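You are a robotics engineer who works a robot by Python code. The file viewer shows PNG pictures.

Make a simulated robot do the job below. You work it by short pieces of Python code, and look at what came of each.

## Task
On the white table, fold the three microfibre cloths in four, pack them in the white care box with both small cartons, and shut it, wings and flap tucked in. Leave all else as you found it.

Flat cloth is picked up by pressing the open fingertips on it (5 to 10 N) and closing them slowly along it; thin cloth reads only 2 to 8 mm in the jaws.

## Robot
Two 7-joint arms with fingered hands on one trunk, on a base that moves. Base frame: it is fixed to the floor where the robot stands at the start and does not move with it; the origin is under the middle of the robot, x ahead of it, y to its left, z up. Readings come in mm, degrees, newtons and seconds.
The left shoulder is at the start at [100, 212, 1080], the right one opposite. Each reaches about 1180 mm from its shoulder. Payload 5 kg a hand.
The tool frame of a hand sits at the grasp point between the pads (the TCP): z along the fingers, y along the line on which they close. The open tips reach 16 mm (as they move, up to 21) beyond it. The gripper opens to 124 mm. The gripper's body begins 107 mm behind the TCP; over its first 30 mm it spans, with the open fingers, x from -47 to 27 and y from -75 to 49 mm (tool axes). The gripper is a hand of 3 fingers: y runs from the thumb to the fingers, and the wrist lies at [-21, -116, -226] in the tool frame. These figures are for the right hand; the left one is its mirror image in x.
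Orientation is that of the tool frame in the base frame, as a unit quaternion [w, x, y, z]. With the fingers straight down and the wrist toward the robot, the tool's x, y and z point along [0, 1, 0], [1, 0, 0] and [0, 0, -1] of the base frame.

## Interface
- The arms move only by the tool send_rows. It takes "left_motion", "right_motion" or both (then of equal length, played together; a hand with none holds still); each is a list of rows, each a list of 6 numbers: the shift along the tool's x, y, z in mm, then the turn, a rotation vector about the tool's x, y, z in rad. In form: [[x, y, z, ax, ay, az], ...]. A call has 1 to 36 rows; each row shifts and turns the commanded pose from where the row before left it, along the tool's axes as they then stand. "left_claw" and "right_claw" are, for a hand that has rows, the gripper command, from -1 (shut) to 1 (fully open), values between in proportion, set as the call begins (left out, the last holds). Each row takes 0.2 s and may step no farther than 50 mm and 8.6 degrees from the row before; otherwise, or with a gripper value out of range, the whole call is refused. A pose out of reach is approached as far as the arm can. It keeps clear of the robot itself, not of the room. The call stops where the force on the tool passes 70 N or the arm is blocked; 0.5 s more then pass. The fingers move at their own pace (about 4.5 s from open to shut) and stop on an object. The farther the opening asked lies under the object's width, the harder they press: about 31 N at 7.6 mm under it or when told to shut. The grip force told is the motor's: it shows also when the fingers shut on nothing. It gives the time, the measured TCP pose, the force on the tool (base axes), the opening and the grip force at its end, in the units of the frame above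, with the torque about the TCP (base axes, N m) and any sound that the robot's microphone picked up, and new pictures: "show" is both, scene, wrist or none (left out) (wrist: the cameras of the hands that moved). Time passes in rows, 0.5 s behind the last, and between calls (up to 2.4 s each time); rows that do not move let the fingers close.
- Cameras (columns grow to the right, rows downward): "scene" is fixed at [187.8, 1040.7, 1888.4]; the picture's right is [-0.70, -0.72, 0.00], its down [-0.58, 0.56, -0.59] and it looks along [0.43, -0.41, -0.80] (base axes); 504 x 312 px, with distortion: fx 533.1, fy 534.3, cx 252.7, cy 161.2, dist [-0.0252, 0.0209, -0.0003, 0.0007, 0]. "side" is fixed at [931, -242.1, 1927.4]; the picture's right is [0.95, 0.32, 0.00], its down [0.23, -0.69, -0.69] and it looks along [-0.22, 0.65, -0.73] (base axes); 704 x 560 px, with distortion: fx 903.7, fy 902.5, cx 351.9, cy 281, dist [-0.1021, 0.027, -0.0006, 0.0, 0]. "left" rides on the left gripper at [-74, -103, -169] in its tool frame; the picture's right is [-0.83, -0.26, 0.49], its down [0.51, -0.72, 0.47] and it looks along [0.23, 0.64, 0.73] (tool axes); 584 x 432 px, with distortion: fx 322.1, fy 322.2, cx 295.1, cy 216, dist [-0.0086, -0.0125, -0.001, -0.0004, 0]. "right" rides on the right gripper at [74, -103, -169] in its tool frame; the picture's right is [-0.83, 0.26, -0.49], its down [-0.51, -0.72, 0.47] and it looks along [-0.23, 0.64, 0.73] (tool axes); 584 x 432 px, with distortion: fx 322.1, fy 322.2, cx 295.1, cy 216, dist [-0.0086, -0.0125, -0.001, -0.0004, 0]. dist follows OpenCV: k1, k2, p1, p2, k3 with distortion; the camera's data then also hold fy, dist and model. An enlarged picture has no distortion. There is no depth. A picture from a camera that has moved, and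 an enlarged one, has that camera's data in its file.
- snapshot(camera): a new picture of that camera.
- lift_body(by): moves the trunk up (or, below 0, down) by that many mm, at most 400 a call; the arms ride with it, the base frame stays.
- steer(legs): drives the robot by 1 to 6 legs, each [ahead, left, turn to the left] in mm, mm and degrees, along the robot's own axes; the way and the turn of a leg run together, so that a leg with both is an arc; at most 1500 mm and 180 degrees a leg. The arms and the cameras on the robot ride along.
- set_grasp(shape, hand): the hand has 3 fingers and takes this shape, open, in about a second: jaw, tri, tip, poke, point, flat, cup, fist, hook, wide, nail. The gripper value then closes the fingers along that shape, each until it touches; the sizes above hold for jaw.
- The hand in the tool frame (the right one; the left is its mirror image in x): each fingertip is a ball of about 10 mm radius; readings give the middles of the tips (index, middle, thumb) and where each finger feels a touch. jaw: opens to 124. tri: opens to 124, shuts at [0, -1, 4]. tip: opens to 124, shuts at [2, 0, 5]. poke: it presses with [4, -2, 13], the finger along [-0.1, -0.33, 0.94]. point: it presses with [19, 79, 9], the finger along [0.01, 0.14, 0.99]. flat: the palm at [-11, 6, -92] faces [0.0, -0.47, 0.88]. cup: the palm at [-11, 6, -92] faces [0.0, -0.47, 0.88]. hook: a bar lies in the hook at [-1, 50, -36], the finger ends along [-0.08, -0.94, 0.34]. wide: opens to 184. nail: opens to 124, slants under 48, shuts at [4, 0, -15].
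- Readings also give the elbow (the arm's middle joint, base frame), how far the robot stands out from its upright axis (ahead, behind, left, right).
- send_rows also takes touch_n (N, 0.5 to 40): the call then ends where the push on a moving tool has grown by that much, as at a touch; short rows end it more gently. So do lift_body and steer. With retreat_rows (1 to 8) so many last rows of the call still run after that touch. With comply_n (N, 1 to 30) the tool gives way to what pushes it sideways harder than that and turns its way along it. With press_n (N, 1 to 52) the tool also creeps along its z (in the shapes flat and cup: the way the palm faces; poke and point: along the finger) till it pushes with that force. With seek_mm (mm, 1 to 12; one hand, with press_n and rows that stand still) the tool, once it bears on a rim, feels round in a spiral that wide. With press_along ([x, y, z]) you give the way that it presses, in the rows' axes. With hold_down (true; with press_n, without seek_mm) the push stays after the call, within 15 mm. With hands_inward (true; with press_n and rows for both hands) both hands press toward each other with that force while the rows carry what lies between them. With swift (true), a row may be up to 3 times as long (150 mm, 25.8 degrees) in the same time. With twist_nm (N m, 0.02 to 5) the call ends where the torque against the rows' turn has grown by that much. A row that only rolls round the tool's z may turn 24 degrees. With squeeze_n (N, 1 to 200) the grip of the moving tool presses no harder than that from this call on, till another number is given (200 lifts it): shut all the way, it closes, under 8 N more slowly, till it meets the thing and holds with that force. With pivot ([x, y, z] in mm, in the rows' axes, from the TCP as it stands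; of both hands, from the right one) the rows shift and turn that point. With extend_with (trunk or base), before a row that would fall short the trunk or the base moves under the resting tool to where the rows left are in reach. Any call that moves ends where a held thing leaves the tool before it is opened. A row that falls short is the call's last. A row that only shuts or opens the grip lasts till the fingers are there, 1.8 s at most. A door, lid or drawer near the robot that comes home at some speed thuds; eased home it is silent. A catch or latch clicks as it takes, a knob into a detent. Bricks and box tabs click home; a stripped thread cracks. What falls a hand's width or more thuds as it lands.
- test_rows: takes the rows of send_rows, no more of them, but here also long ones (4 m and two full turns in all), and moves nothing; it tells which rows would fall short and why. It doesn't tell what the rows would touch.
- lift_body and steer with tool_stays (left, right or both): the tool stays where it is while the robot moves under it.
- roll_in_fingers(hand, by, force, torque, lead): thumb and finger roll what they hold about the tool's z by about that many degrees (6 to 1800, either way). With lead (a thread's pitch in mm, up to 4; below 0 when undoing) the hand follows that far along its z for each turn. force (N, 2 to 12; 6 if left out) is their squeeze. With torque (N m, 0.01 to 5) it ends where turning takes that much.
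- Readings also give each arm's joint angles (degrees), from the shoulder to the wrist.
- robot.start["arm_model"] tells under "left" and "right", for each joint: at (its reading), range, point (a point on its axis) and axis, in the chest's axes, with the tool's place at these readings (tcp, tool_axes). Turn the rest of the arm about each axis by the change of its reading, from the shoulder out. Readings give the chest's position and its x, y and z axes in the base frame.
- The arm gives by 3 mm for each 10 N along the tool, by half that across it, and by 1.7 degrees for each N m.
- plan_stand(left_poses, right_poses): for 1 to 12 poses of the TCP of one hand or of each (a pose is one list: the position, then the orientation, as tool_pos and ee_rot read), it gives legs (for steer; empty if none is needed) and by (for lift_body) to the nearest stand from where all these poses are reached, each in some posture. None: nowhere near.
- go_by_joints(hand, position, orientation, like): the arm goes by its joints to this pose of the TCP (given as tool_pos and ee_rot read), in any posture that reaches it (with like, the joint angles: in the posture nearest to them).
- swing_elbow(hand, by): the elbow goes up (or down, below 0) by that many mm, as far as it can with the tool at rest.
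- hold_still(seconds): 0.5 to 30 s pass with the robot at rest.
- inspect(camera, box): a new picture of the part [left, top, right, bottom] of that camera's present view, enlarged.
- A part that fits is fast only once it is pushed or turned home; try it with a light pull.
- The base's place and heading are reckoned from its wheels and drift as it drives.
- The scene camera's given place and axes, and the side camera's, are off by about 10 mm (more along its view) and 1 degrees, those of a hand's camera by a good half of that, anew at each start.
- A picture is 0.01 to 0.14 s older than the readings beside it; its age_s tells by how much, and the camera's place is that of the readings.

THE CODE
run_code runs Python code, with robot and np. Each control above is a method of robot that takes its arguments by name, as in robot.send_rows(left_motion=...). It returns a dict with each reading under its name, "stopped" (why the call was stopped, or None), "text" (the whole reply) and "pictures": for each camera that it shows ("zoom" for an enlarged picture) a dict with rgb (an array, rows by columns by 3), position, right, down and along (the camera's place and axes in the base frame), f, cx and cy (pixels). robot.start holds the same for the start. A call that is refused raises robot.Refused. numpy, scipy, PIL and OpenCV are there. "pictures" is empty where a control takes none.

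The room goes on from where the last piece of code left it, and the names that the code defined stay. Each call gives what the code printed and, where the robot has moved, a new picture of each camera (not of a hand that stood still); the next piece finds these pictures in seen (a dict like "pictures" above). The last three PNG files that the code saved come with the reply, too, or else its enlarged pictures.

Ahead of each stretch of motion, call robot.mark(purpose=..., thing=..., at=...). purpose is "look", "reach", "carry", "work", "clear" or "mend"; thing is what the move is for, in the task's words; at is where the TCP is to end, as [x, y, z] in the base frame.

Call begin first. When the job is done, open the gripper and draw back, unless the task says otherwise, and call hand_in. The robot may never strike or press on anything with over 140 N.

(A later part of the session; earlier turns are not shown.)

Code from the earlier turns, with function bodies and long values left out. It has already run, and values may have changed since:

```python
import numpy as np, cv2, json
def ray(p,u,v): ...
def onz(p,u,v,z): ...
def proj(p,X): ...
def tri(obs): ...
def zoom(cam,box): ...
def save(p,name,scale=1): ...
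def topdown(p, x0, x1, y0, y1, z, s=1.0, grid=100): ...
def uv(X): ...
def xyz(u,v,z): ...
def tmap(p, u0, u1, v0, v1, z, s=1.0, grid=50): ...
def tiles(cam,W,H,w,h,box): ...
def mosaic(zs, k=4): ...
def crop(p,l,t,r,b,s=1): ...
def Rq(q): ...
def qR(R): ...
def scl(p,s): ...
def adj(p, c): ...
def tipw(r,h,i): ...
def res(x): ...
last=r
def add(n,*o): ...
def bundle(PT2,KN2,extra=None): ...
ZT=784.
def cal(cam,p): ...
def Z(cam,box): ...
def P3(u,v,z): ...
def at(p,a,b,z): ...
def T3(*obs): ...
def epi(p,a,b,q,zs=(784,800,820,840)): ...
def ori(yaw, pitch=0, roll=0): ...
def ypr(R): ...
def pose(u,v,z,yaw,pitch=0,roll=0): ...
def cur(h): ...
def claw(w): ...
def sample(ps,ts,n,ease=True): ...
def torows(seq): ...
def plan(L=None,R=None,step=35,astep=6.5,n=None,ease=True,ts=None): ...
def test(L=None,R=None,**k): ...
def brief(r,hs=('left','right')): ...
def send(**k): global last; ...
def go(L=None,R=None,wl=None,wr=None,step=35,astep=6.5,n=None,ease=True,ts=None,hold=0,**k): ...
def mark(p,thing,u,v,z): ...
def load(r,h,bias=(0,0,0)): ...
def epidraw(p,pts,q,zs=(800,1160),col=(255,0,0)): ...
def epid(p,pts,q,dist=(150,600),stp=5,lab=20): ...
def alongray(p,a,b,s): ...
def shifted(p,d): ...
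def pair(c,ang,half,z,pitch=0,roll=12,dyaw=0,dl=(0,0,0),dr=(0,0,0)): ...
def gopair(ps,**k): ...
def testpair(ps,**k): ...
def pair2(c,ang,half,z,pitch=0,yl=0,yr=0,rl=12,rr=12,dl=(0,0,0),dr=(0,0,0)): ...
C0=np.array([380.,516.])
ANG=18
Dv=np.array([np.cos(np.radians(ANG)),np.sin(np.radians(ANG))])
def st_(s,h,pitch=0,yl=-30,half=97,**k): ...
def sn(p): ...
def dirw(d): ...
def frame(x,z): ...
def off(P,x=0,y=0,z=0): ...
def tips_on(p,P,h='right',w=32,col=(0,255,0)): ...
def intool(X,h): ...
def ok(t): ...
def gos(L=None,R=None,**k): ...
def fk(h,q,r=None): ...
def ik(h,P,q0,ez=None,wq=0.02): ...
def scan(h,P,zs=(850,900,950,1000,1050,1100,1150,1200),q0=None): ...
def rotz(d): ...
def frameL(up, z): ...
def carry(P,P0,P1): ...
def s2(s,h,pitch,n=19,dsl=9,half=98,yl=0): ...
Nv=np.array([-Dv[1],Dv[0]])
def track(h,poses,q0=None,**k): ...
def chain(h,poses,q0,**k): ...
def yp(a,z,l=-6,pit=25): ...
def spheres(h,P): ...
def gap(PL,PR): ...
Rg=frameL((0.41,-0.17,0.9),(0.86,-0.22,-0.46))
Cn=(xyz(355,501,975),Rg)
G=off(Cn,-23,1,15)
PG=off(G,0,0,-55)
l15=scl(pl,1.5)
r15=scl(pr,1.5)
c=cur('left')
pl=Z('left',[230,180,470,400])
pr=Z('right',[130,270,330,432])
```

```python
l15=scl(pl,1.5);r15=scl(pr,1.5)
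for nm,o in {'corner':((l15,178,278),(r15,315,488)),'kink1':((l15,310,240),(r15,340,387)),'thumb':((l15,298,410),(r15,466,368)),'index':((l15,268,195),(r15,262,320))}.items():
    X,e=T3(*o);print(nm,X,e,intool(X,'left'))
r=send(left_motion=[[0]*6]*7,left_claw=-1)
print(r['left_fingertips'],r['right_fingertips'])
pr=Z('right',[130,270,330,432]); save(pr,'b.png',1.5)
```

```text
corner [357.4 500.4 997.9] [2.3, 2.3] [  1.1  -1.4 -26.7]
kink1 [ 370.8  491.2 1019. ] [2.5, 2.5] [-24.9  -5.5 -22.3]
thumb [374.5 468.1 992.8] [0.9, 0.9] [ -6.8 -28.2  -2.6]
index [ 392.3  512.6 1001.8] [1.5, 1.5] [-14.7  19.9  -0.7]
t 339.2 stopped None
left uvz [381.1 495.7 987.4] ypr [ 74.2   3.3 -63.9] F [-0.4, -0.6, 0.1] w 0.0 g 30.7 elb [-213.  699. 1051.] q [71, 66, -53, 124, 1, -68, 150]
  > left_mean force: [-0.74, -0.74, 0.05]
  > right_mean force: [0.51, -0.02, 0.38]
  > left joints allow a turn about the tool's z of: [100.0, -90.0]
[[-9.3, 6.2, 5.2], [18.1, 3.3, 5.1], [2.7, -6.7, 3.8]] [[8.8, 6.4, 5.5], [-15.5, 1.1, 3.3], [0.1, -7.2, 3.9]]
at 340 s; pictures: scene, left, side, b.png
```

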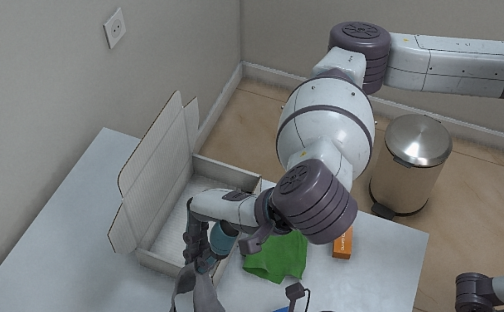

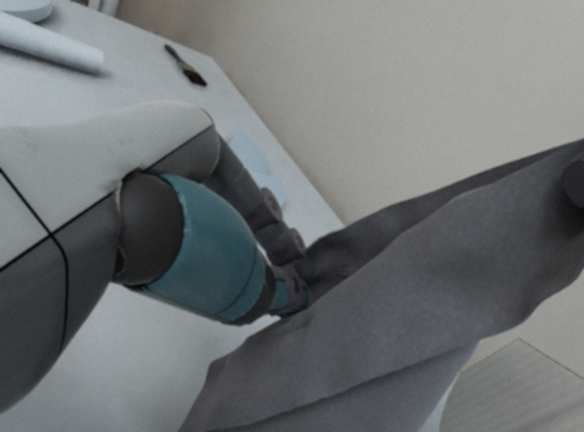

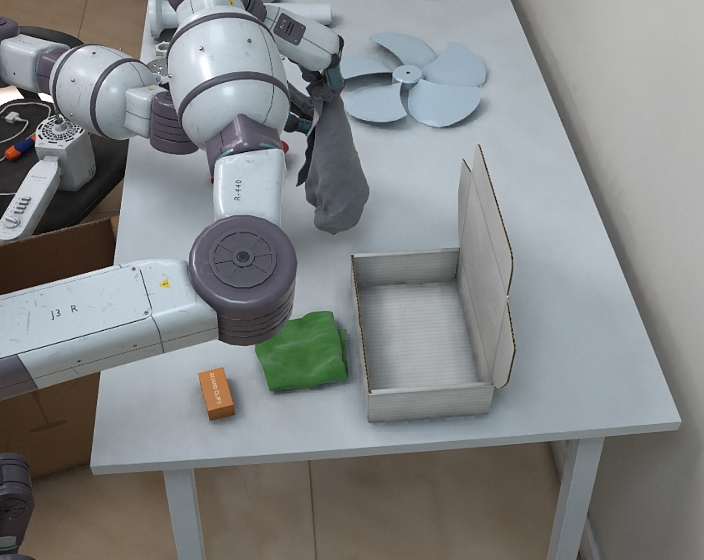

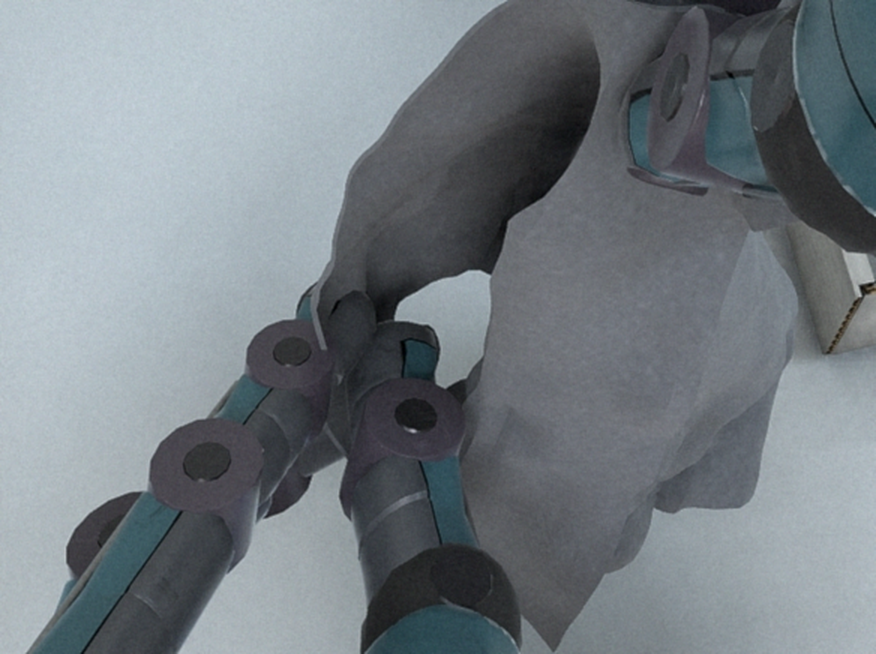

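```python
l3,r3=st_(0,270,0,0,100)
Rp=[pose(385,420,1130,-10,0,22),pose(400,422,1105,10,0,15),r3]
Lp=[pose(378,555,1010,52,0,-48),pose(360,598,1055,28,0,-26),l3]
rows,seqs=plan(Lp,Rp,step=22,astep=5.5)
print([(round(np.linalg.norm(a[0]-b[0])),round(gap(a,b))) for a,b in zip(seqs['left'],seqs['right'])])
mark('work','grey cloth',380,516,1054)
r=gos(Lp,Rp,step=22,astep=5.5,hold=4)
print(last['left_fingertips'],last['right_fingertips'])
pl=Z('left',[270,150,584,400]); save(pl,'a.png',1.5)
pr=Z('right',[0,180,320,420]); save(pr,'b.png',1.5)
ps=Z('side',[290,120,390,240]); save(ps,'c.png')
```

```text
[(166, 70), (166, 70), (168, 71), (170, 73), (172, 77), (175, 84), (178, 92), (180, 101), (181, 100), (181, 94), (181, 88), (181, 84), (182, 81), (185, 80), (189, 79), (192, 75), (195, 72), (198, 70), (199, 70), (200, 70)]
19 rows: every row is in reach
left fingertips at the last pose, as now bent (base frame): [[428.0, 992.0, 1050.0], [407.0, 1009.0, 1045.0], [410.0, 991.0, 1050.0]]
right fingertips at the last pose, as now bent (base frame): [[547.0, 858.0, 1051.0], [560.0, 836.0, 1048.0], [543.0, 842.0, 1051.0]]
t 344.2 stopped None
left uvz [ 350.1  610.8 1053.9] ypr [ 18.2  -0.1 -12.2] F [-2.0, -1.3, -1.1] w 0.0 g 31.1 elb [-204.  720. 1162.] q [100, 72, -58, 100, 74, -68, 39]
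right uvz [ 411.3  421.3 1054.6] ypr [17.9  0.4 12.1] F [0.3, -0.3, 0.4] w 0.0 g 31.1 elb [ 270. -115. 1205.] q [119, 9, -81, 86, 57, -76, 76]
  > left_mean force: [0.5, -0.75, -0.04]
  > right_mean force: [0.28, -0.42, 0.37]
  > left joints allow a turn about the tool's z of: [180.0, -160.0]
  > right joints allow a turn about the tool's z of: [110.0, -140.0]
[[-8.7, 4.7, 4.9], [17.8, 4.9, 5.9], [3.8, -5.2, 4.2]] [[8.8, 6.4, 5.5], [-15.5, 1.1, 3.3], [-1.2, -6.0, 4.0]]
at 347 s; pictures: scene, right, left, side, a.png, b.png, c.png
```

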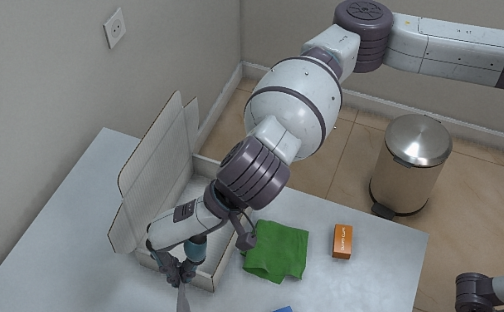

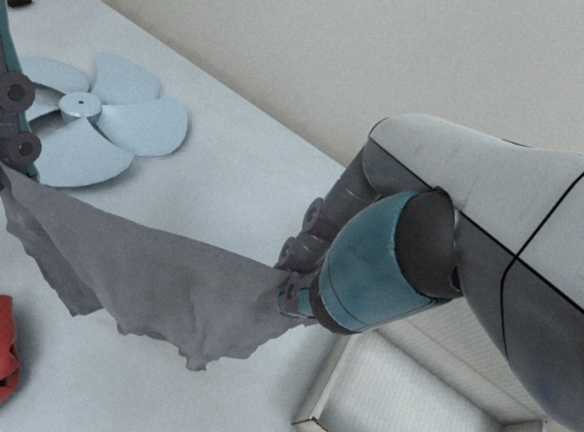

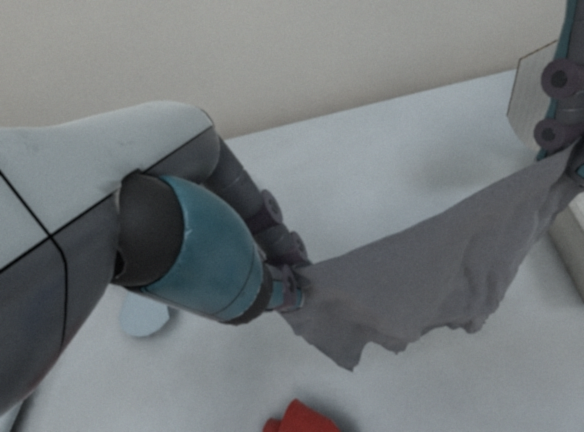

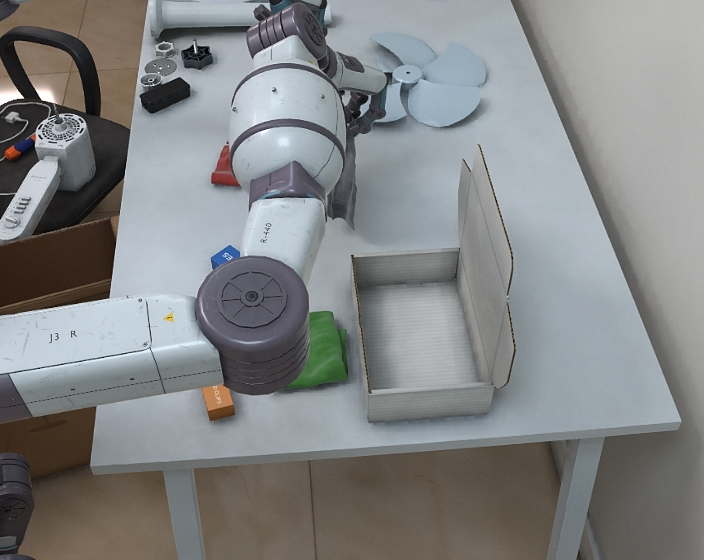

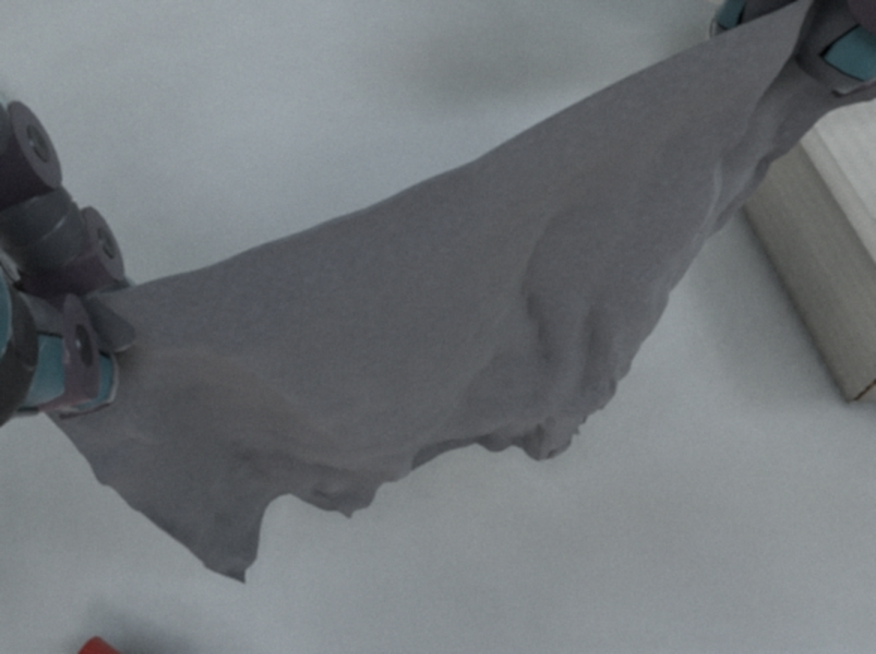

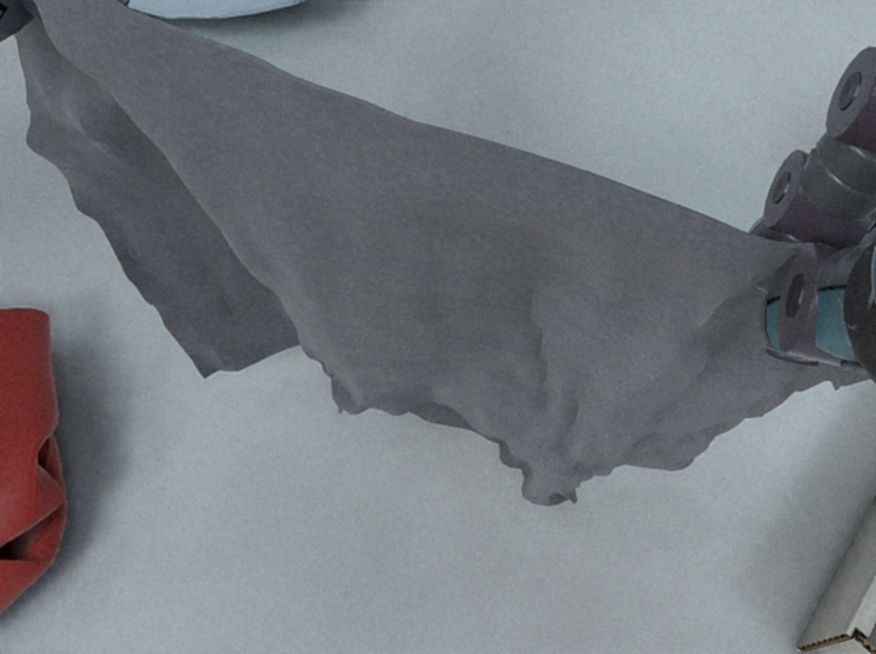

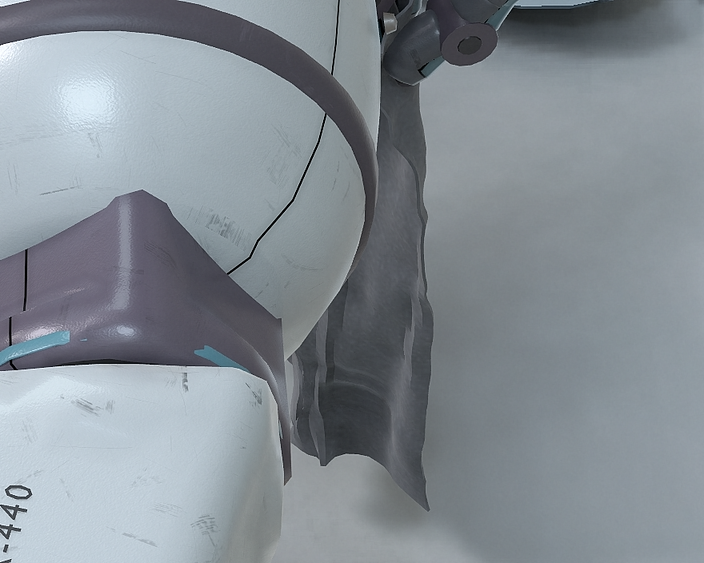

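```python
l15=scl(pl,1.5);r15=scl(pr,1.5)
for nm,o in {'L corner':((l15,244,582),(r15,205,378)),'m1':((l15,350,517),(r15,341,413)),'fold':((l15,578,433),(r15,575,502),(ps,325,465)),'fold2':((l15,545,459),(r15,540,503))}.items():
    X,e=T3(*o);print(nm,X,e,sn(X))
for z in (810,825,840): X=at(ps,428,511,z);print(X,sn(X))
for z in (810,825,840): X=at(ps,380,463,z);print(X,sn(X))
```

```text
L corner [340.1 611.3 799.7] [1.6, 1.6] [ -8.5 103. ]
m1 [364.4 557.7 802.3] [4.0, 4.0] [-1.9 44.5]
fold [392. 453. 820.] [4.8, 5.0, 0.7] [ -8.1 -63.6]
fold2 [389.7 465.1 789.1] [4.5, 4.5] [ -6.5 -51.4]
[429.6 435.8 810. ] [ 22.4 -91.6]
[428.  420.1 825. ] [  16. -106.]
[426.5 404.5 840. ] [   9.7 -120.4]
[413.6 464.  810. ] [ 15.9 -59.9]
[412.3 448.  825. ] [  9.7 -74.7]
[410.9 431.9 840. ] [  3.5 -89.5]
at 347 s; pictures: none, as the robot has not moved
```

```python
def s3(s,h,pitch,n=0,dsl=0,half=101,yl=0,yr=0):
    return pair2(C0+s*Dv+n*Nv,ANG,half,ZT+h,pitch,yl,yr,dl=(dsl,0,0))
path=[s3(35,250,0,yr=-6),s3(80,218,0,yr=-6),s3(130,178,0,yr=-4),s3(172,138,2),s3(194,113,4)]
path2=[s3(160,112,9),s3(122,104,16),s3(92,84,22)]
mark('work','grey cloth',*(C0+58*Dv),810)
t=testpair(path+path2,step=18)
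if ok(t):
    r=gopair(path,step=18)
    ps=Z('side',[270,100,450,260]); save(ps,'d.png')
    r=gopair(path2,step=18,hold=1)
pl=cal('left',robot.snapshot(camera='left')['pictures']['left']); save(pl,'b.png',1.6)
pr=cal('right',robot.snapshot(camera='right')['pictures']['right']); save(pr,'c.png',1.6)
ps=Z('side',[270,100,450,260]); save(ps,'a.png')
```

```text
26 rows: every row is in reach
left fingertips at the last pose, as now bent (base frame): [[492.0, 1052.0, 866.0], [477.0, 1075.0, 861.0], [477.0, 1058.0, 862.0]]
right fingertips at the last pose, as now bent (base frame): [[616.0, 918.0, 866.0], [630.0, 897.0, 862.0], [615.0, 903.0, 861.0]]
t 351.4 stopped None
left uvz [532.3 670.9 897.1] ypr [ 17.6   3.7 -11.8] F [0.4, -1.3, -0.2] w 0.0 g 31.1 elb [ -52.  650. 1088.] q [96, 50, -60, 64, 70, -52, 20]
right uvz [595.4 479.3 896.5] ypr [18.   3.8 12. ] F [-0.5, 0.4, 0.3] w 0.0 g 31.4 elb [ 229.   21. 1131.] q [110, -8, -84, 40, 56, -50, 52]
  > left joints allow a turn about the tool's z of: [60.0, -110.0]
  > right joints allow a turn about the tool's z of: [30.0, -40.0]
t 353.7 stopped None
left uvz [436.7 640.7 867.6] ypr [ 18.1  22.2 -11.8] F [1.2, -1.8, -0.4] w 0.0 g 30.5 elb [-201.  702. 1071.] q [77, 67, -56, 94, 40, -31, 52]
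right uvz [498.1 448.4 867.5] ypr [18.  21.9 11.6] F [-1.0, 1.4, 0.0] w 0.0 g 31.4 elb [ 252. -104. 1081.] q [105, 8, -92, 79, 19, -56, 89]
  > left joints allow a turn about the tool's z of: [10.0, -150.0]
  > right joints allow a turn about the tool's z of: [110.0, -140.0]
at 354 s; pictures: scene, right, left, side, b.png, c.png, a.png
```

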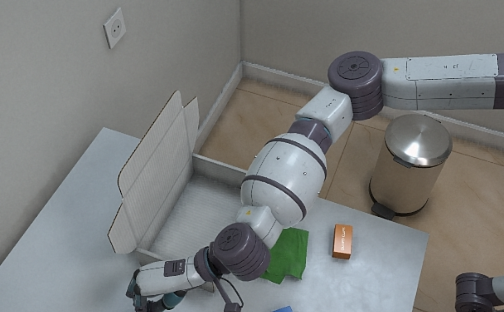

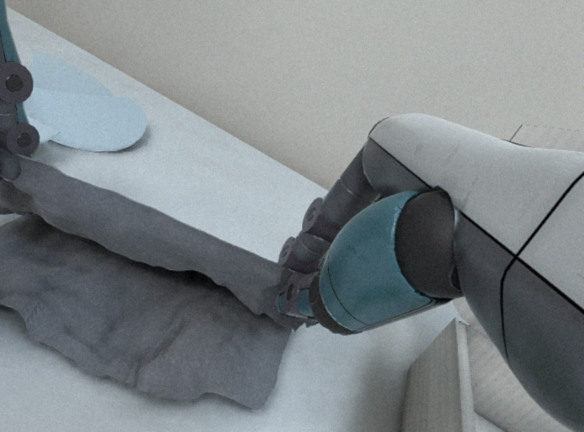

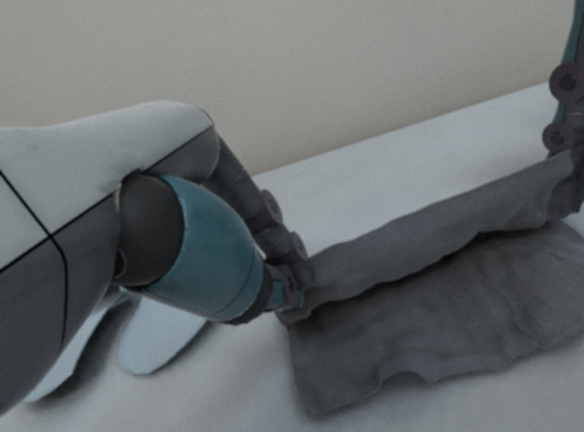

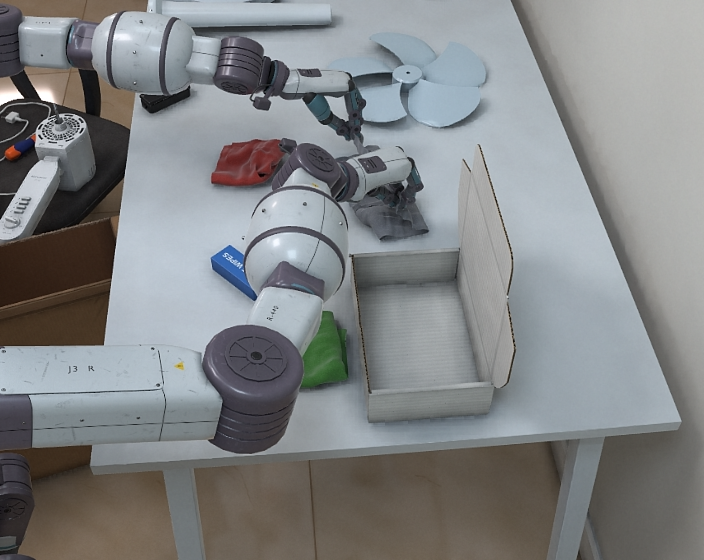

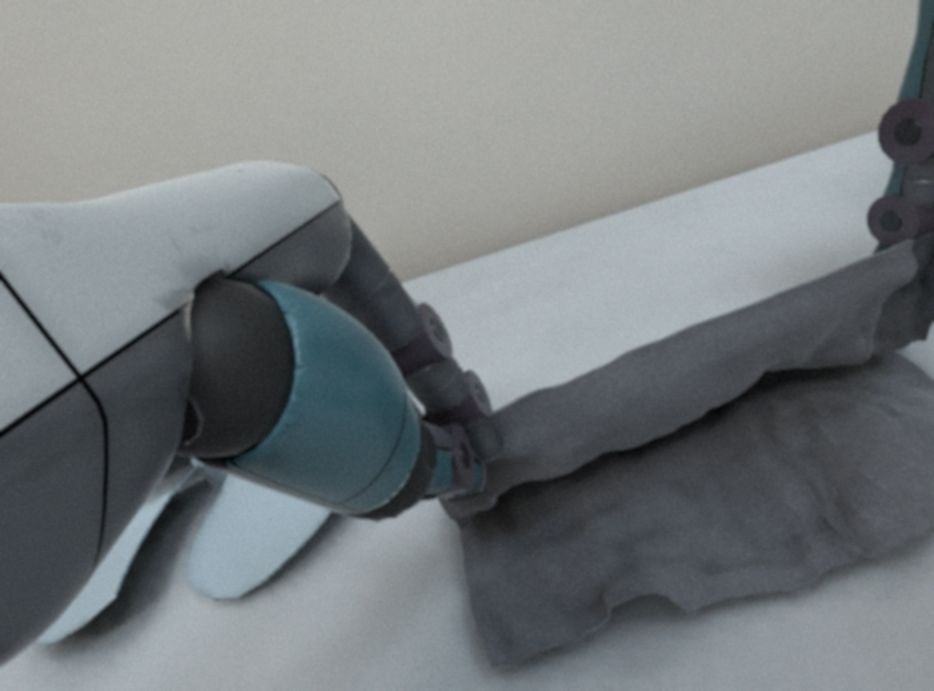

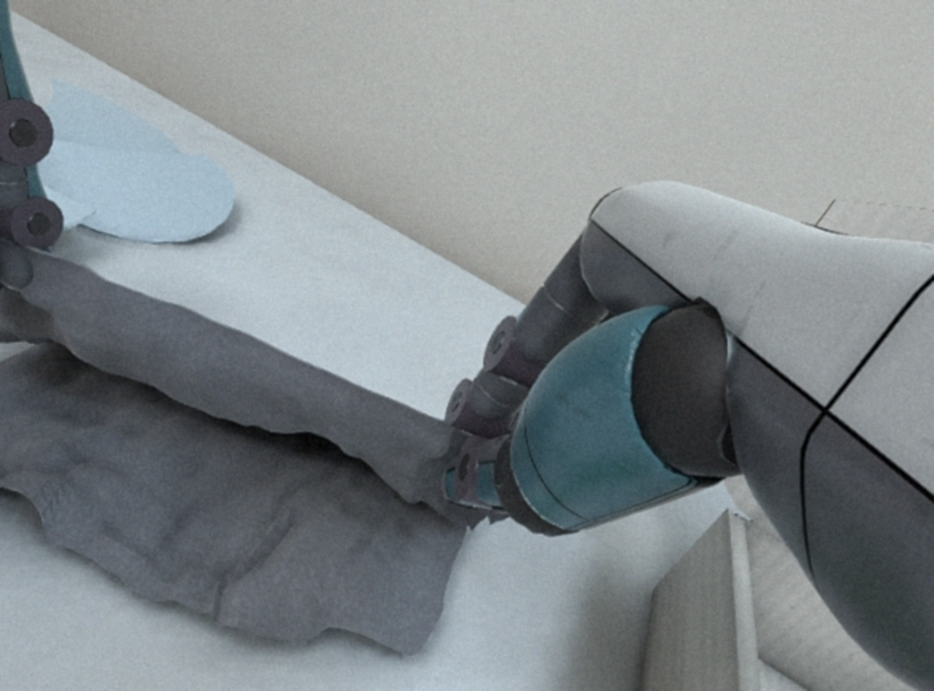

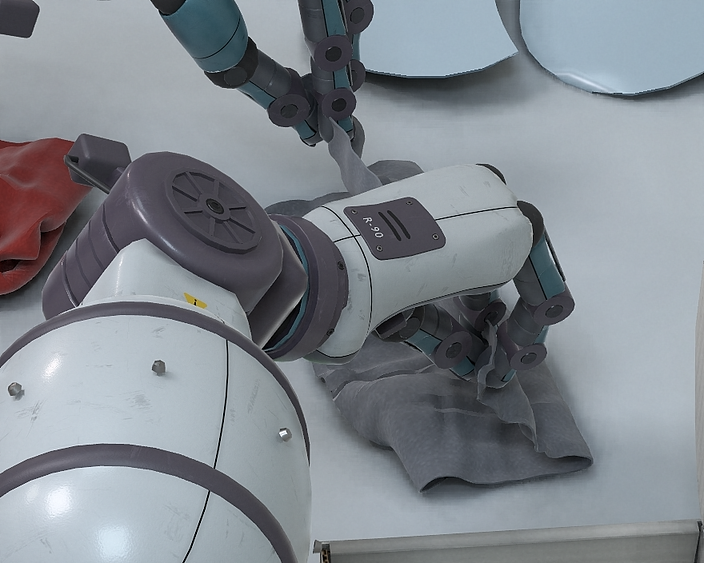

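```python
l16=scl(pl,1.6);r16=scl(pr,1.6)
for nm,(p,a,b,z) in {'L corner':(l16,500,666,781),'L edge':(l16,460,530,783),'L b1':(l16,690,611,783),'L b2':(l16,930,545,784),'R corner':(r16,415,655,785),'R edge':(r16,465,535,788),'R b1':(r16,215,617,786),'R b2':(r16,45,530,786),'side corner':(ps,421,492,786),'side crease':(ps,592,462,792),'side Lcrease':(ps,420,165,795),'side Lc':(ps,268,205,788)}.items():
    X=at(p,a,b,z);print(nm,X,sn(X))
print(sn(uv(cur('left')[0])),sn(uv(cur('right')[0])))
print(last['left_fingertips'],last['right_fingertips'])
pz=Z('left',[260,230,360,330]);save(pz,'a.png',1.3)
pz=Z('right',[240,240,340,340]);save(pz,'b.png',1.3)
pz=Z('side',[375,165,440,240]);save(pz,'c.png',1.3)
```

```text
L corner [401.5 652.9 781. ] [ 62.7 123.5]
L edge [473.  685.2 783. ] [140.7 132.2]
L b1 [418.8 573.3 783. ] [54.6 42.5]
L b2 [435.8 485.4 784. ] [ 43.6 -46.4]
R corner [468.5 431.3 785. ] [  58.  -107.9]
R edge [535.7 439.9 788. ] [ 124.5 -120.5]
R b1 [432.5 502.7 786. ] [ 45.8 -28.9]
R b2 [418.4 575.2 786. ] [54.8 44.4]
side corner [471.5 429.3 786. ] [  60.2 -110.7]
side crease [560.9 437.7 792. ] [ 147.8 -130.4]
side Lcrease [498.9 683.4 795. ] [164.8 122.4]
side Lc [411.  663.8 788. ] [ 75.2 131. ]
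[ 92.4 101. ] [  91.4 -100.8]
[[-8.9, 3.5, 5.2], [19.2, 4.5, 6.5], [5.1, -4.7, 4.2]] [[8.6, 5.1, 6.1], [-15.5, 1.1, 3.3], [-1.7, -6.7, 3.5]]
at 354 s; pictures: a.png, b.png, c.png
```

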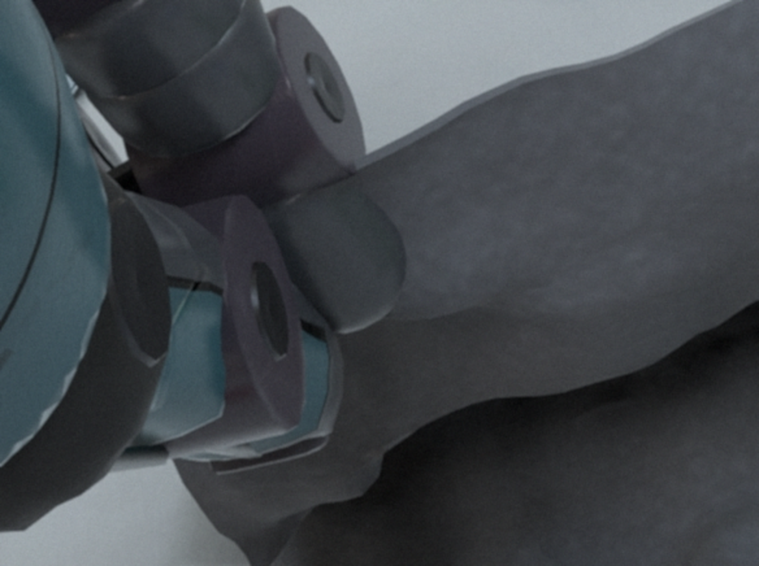

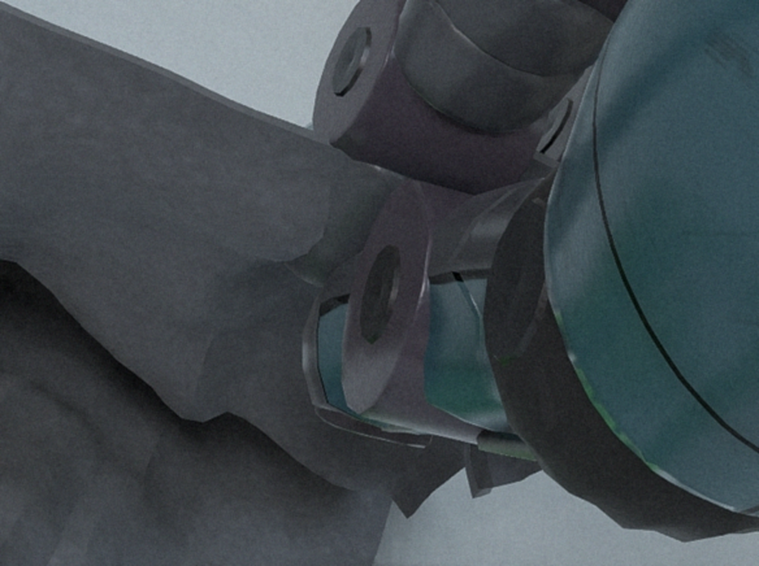

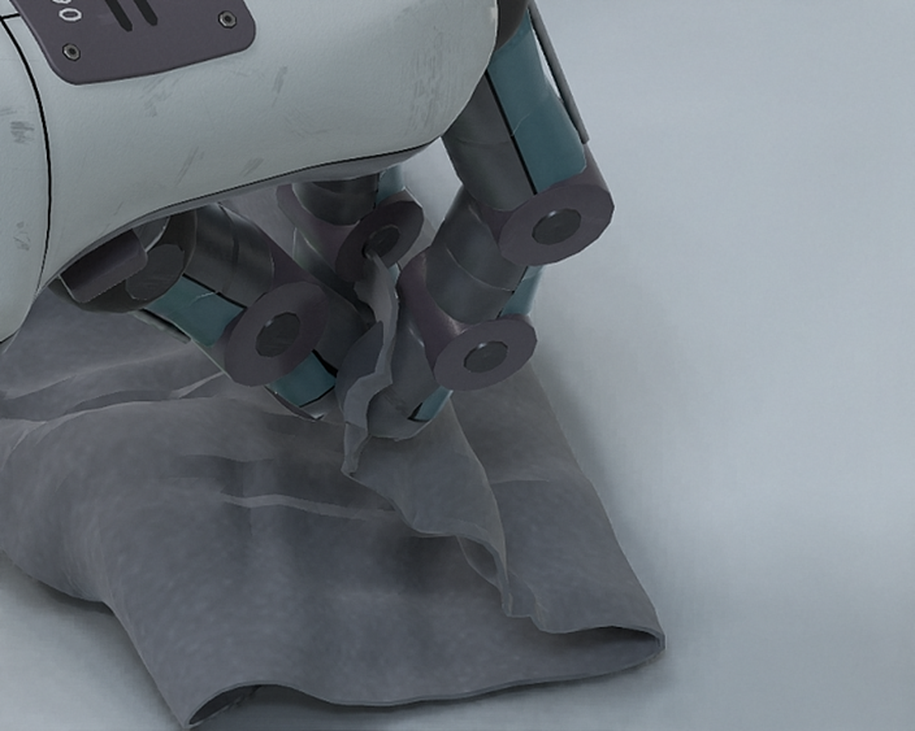

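```python
def s3(s,h,pitch,n=0,dsl=0,half=99.5,yl=0,yr=0):
    return pair2(C0+s*Dv+n*Nv,ANG,half,ZT+h,pitch,yl,yr,dl=(dsl,0,0))
up=[s3(85,170,10,-4),s3(40,255,2,-10),s3(-20,272,0,-14),s3(-58,266,0,-15)]
mark('mend','grey cloth',*(C0-58*Dv-15*Nv),1050)
t=testpair(up,step=22)
if ok(t): r=gopair(up,step=22,hold=3)
pl=Z('left',[270,150,584,400]); save(pl,'a.png',1.5)
pr=Z('right',[0,180,320,420]); save(pr,'b.png',1.5)
ps=Z('side',[270,120,390,250]); save(ps,'c.png')
```

```text
17 rows: every row is in reach
left fingertips at the last pose, as now bent (base frame): [[390.0, 940.0, 1047.0], [374.0, 961.0, 1040.0], [375.0, 945.0, 1045.0]]
right fingertips at the last pose, as now bent (base frame): [[513.0, 806.0, 1046.0], [527.0, 785.0, 1044.0], [511.0, 791.0, 1046.0]]
t 357.7 stopped None
left uvz [ 298.2  579.3 1050.2] ypr [ 18.   -0.  -12.1] F [0.8, -1.6, -0.4] w 0.0 g 30.9 elb [-249.  727. 1169.] q [97, 77, -56, 111, 74, -67, 44]
right uvz [ 360.6  388.5 1050.2] ypr [18.1  0.3 12.1] F [-0.9, 1.0, 0.4] w 0.0 g 30.7 elb [ 272. -151. 1204.] q [119, 14, -82, 98, 56, -79, 82]
  > left_mean force: [0.97, -1.77, -0.2]
  > right_mean force: [-0.93, 0.94, 0.32]
  > left joints allow a turn about the tool's z of: [200.0, -140.0]
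  > right joints allow a turn about the tool's z of: [120.0, -210.0]
at 359 s; pictures: scene, right, left, side, a.png, b.png, c.png
```

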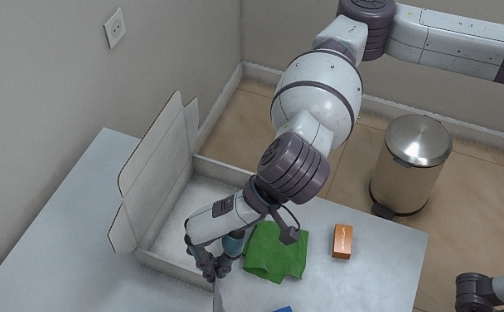

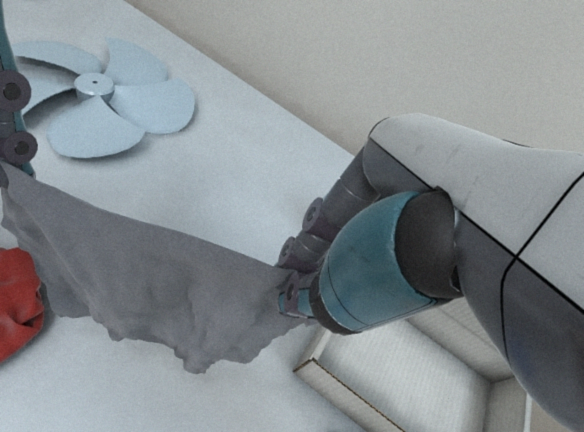

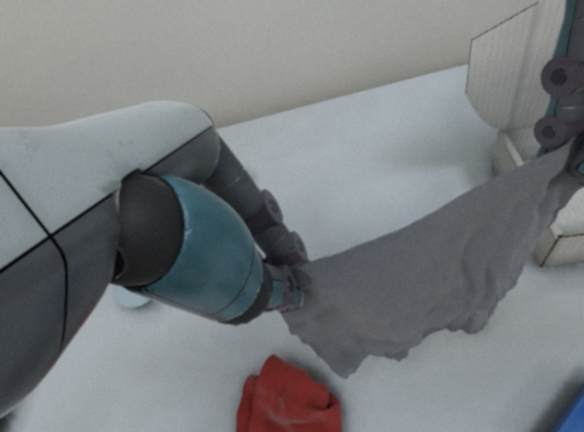

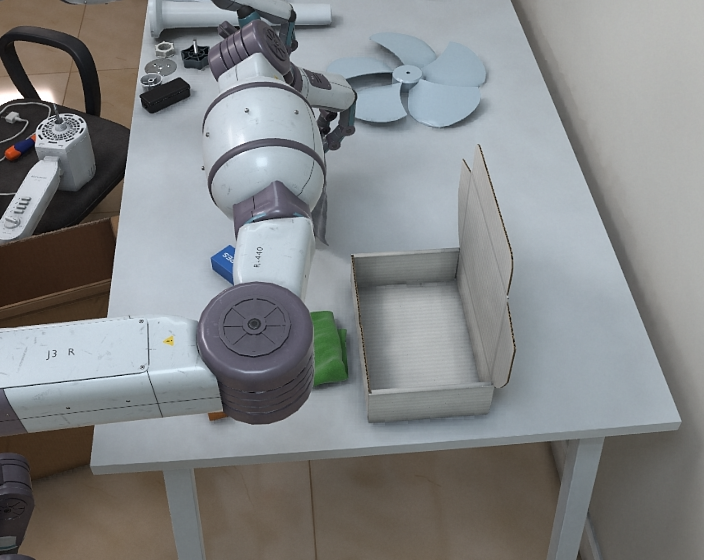

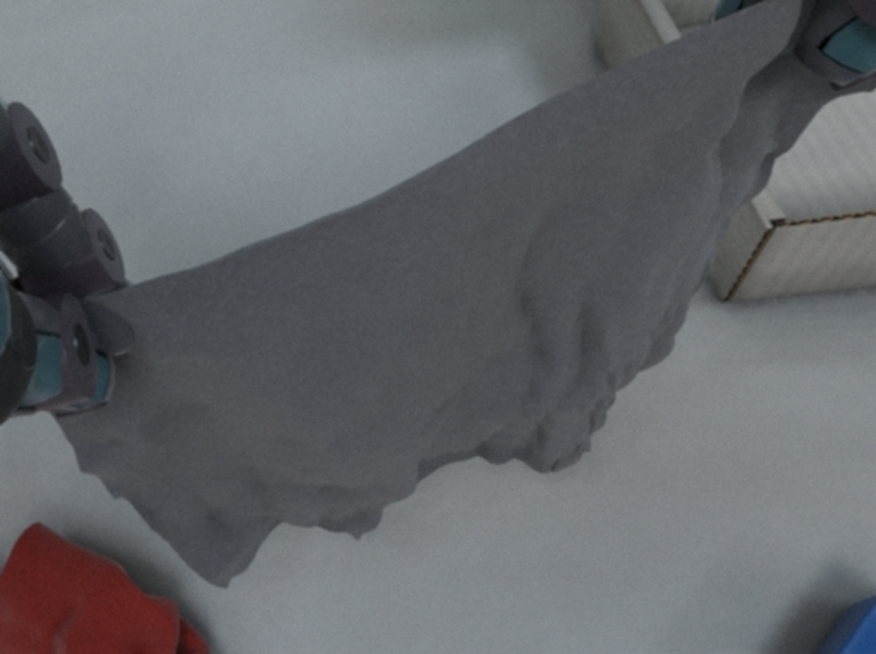

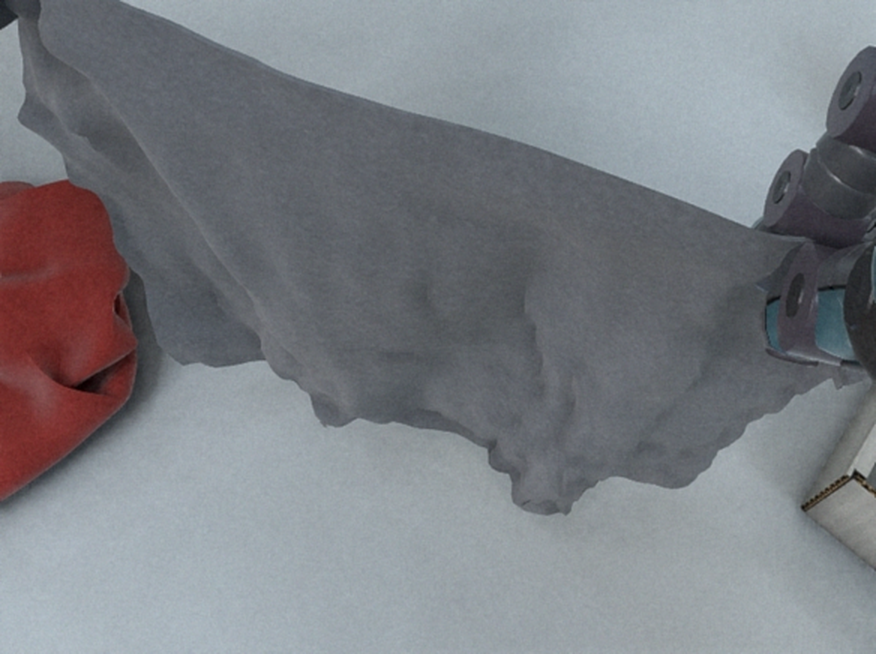

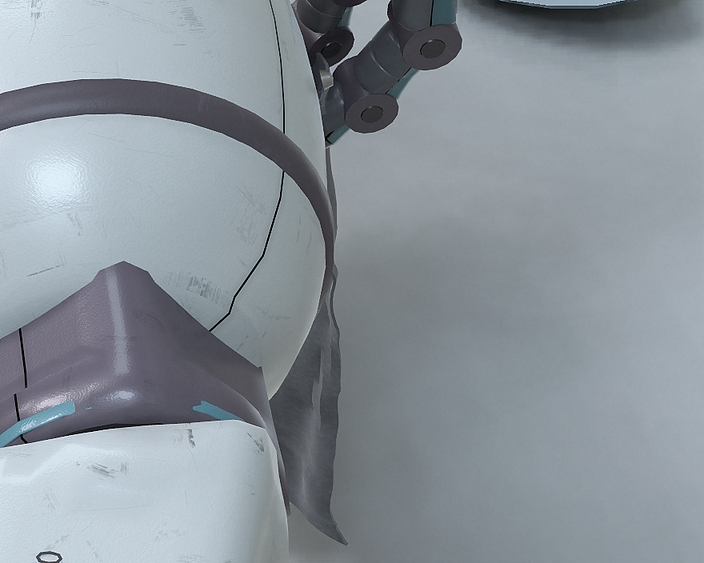

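```python
def s4(s,h,pitch,n=0,dz=0,dsl=0,half=99,yl=0,yr=0):
    return pair2(C0+s*Dv+n*Nv,ANG,half,ZT+h,pitch,yl,yr,dl=(dsl,0,dz))
path=[s4(-42,232,0,-15,12),s4(-8,218,0,-13,12),s4(38,213,0,-9,12),s4(80,198,0,-5,8)]
t=testpair(path,step=14)
if ok(t): r=gopair(path,step=14)
pl=Z('left',[270,200,584,432]); save(pl,'a.png',1.5)
pr=Z('right',[0,200,320,432]); save(pr,'b.png',1.5)
ps=Z('side',[290,130,430,260]); save(ps,'c.png')
```

```text
16 rows: every row is in reach
left fingertips at the last pose, as now bent (base frame): [[488.0, 1038.0, 987.0], [471.0, 1060.0, 980.0], [472.0, 1043.0, 986.0]]
right fingertips at the last pose, as now bent (base frame): [[609.0, 908.0, 977.0], [622.0, 887.0, 974.0], [607.0, 892.0, 977.0]]
t 362.5 stopped None
left uvz [427.5 630.  989.5] ypr [ 17.9  -0.1 -12. ] F [-0.1, -1.0, -0.3] w 0.0 g 31.7 elb [-138.  698. 1127.] q [97, 63, -58, 88, 71, -63, 33]
right uvz [488.  442.1 981.4] ypr [18.  -0.2 12.1] F [0.0, 0.0, 0.2] w 0.0 g 31.4 elb [ 263.  -79. 1170.] q [115, 5, -84, 71, 56, -67, 67]
  > left joints allow a turn about the tool's z of: [120.0, -160.0]
  > right joints allow a turn about the tool's z of: [80.0, -100.0]
at 363 s; pictures: scene, right, left, side, a.png, b.png, c.png
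```

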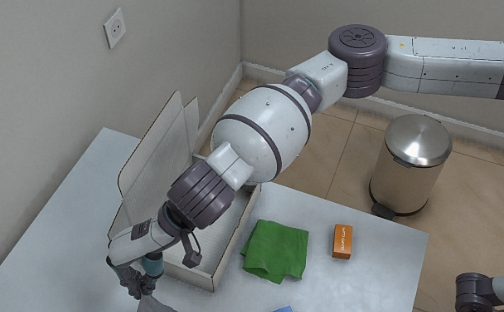

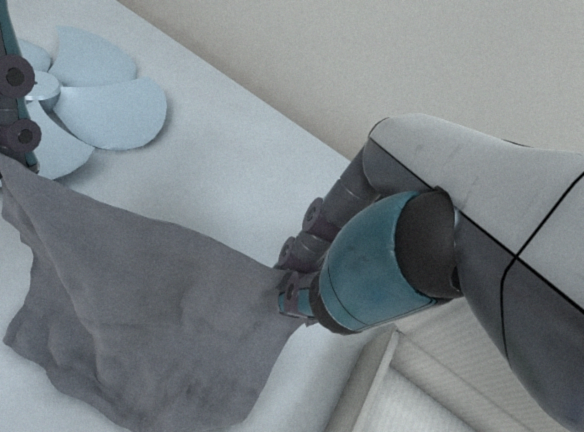

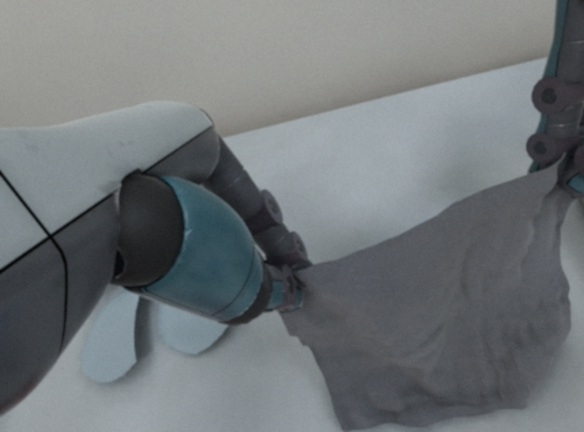

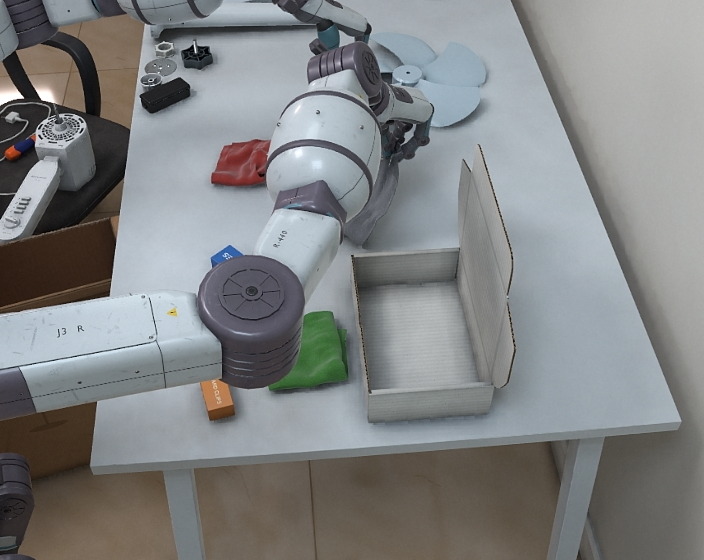

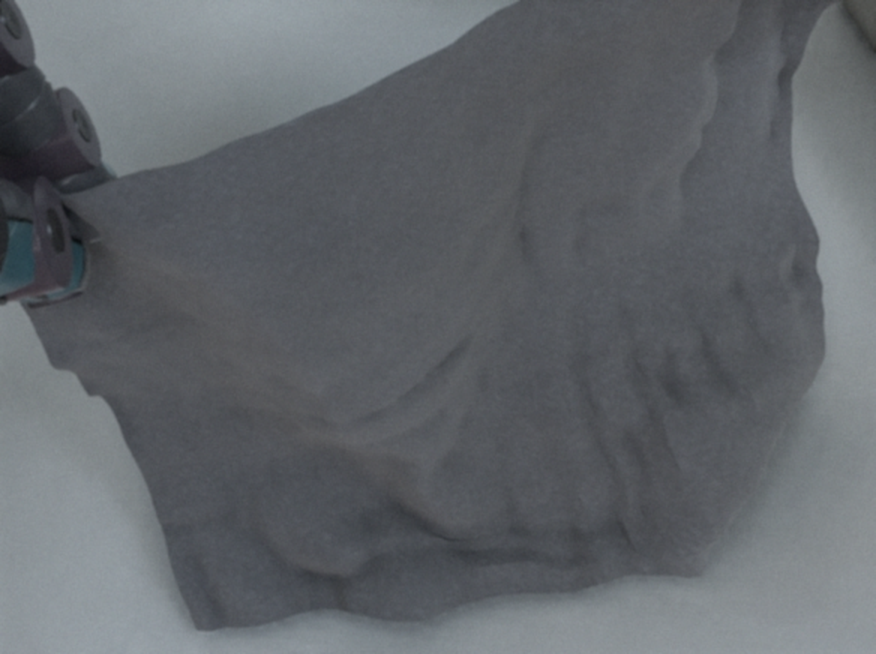

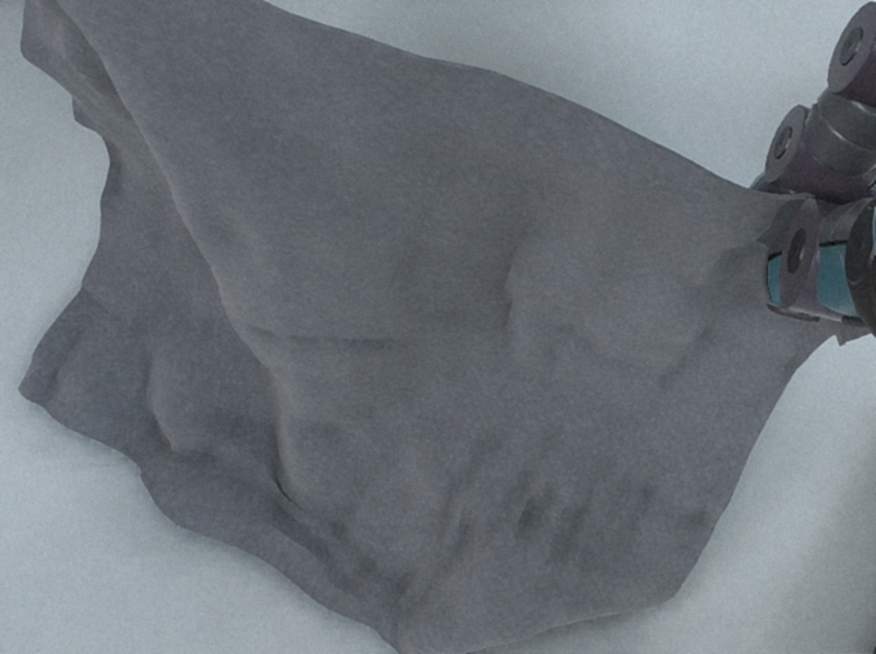

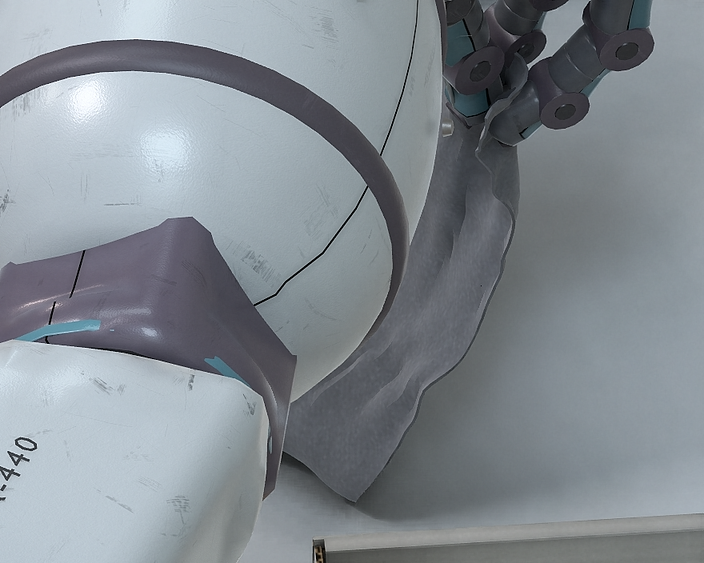

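```python
l15=scl(pl,1.5);r15=scl(pr,1.5)
for nm,o in {'L corner':((l15,198,630),(r15,20,390)),'R pt':((l15,825,362),(r15,675,598),(ps,355,503)),'R pt2':((l15,700,575),(r15,400,650)),'edge':((l15,818,245),(r15,720,510),(ps,425,388))}.items():
    X,e=T3(*o);print(nm,X,e,sn(X))
pc=Z('scene',[110,250,210,312]);save(pc,'a.png',1.6)
pz=Z('side',[335,195,395,255]);save(pz,'b.png',1.3)
pz=Z('left',[490,290,584,420]);save(pz,'c.png',1.3)
```

```text
L corner [361.3 641.6 768.5] [0.5, 0.5] [ 21.  125.3]
R pt [438.9 409.6 792.4] [4.1, 2.6, 3.7] [  23.1 -119.4]
R pt2 [377.7 473.5 796.9] [0.2, 0.2] [-15.4 -39.7]
edge [462.5 418.3 845.1] [2.9, 4.3, 1.8] [  48.3 -118.4]
at 363 s; pictures: a.png, b.png, c.png
```

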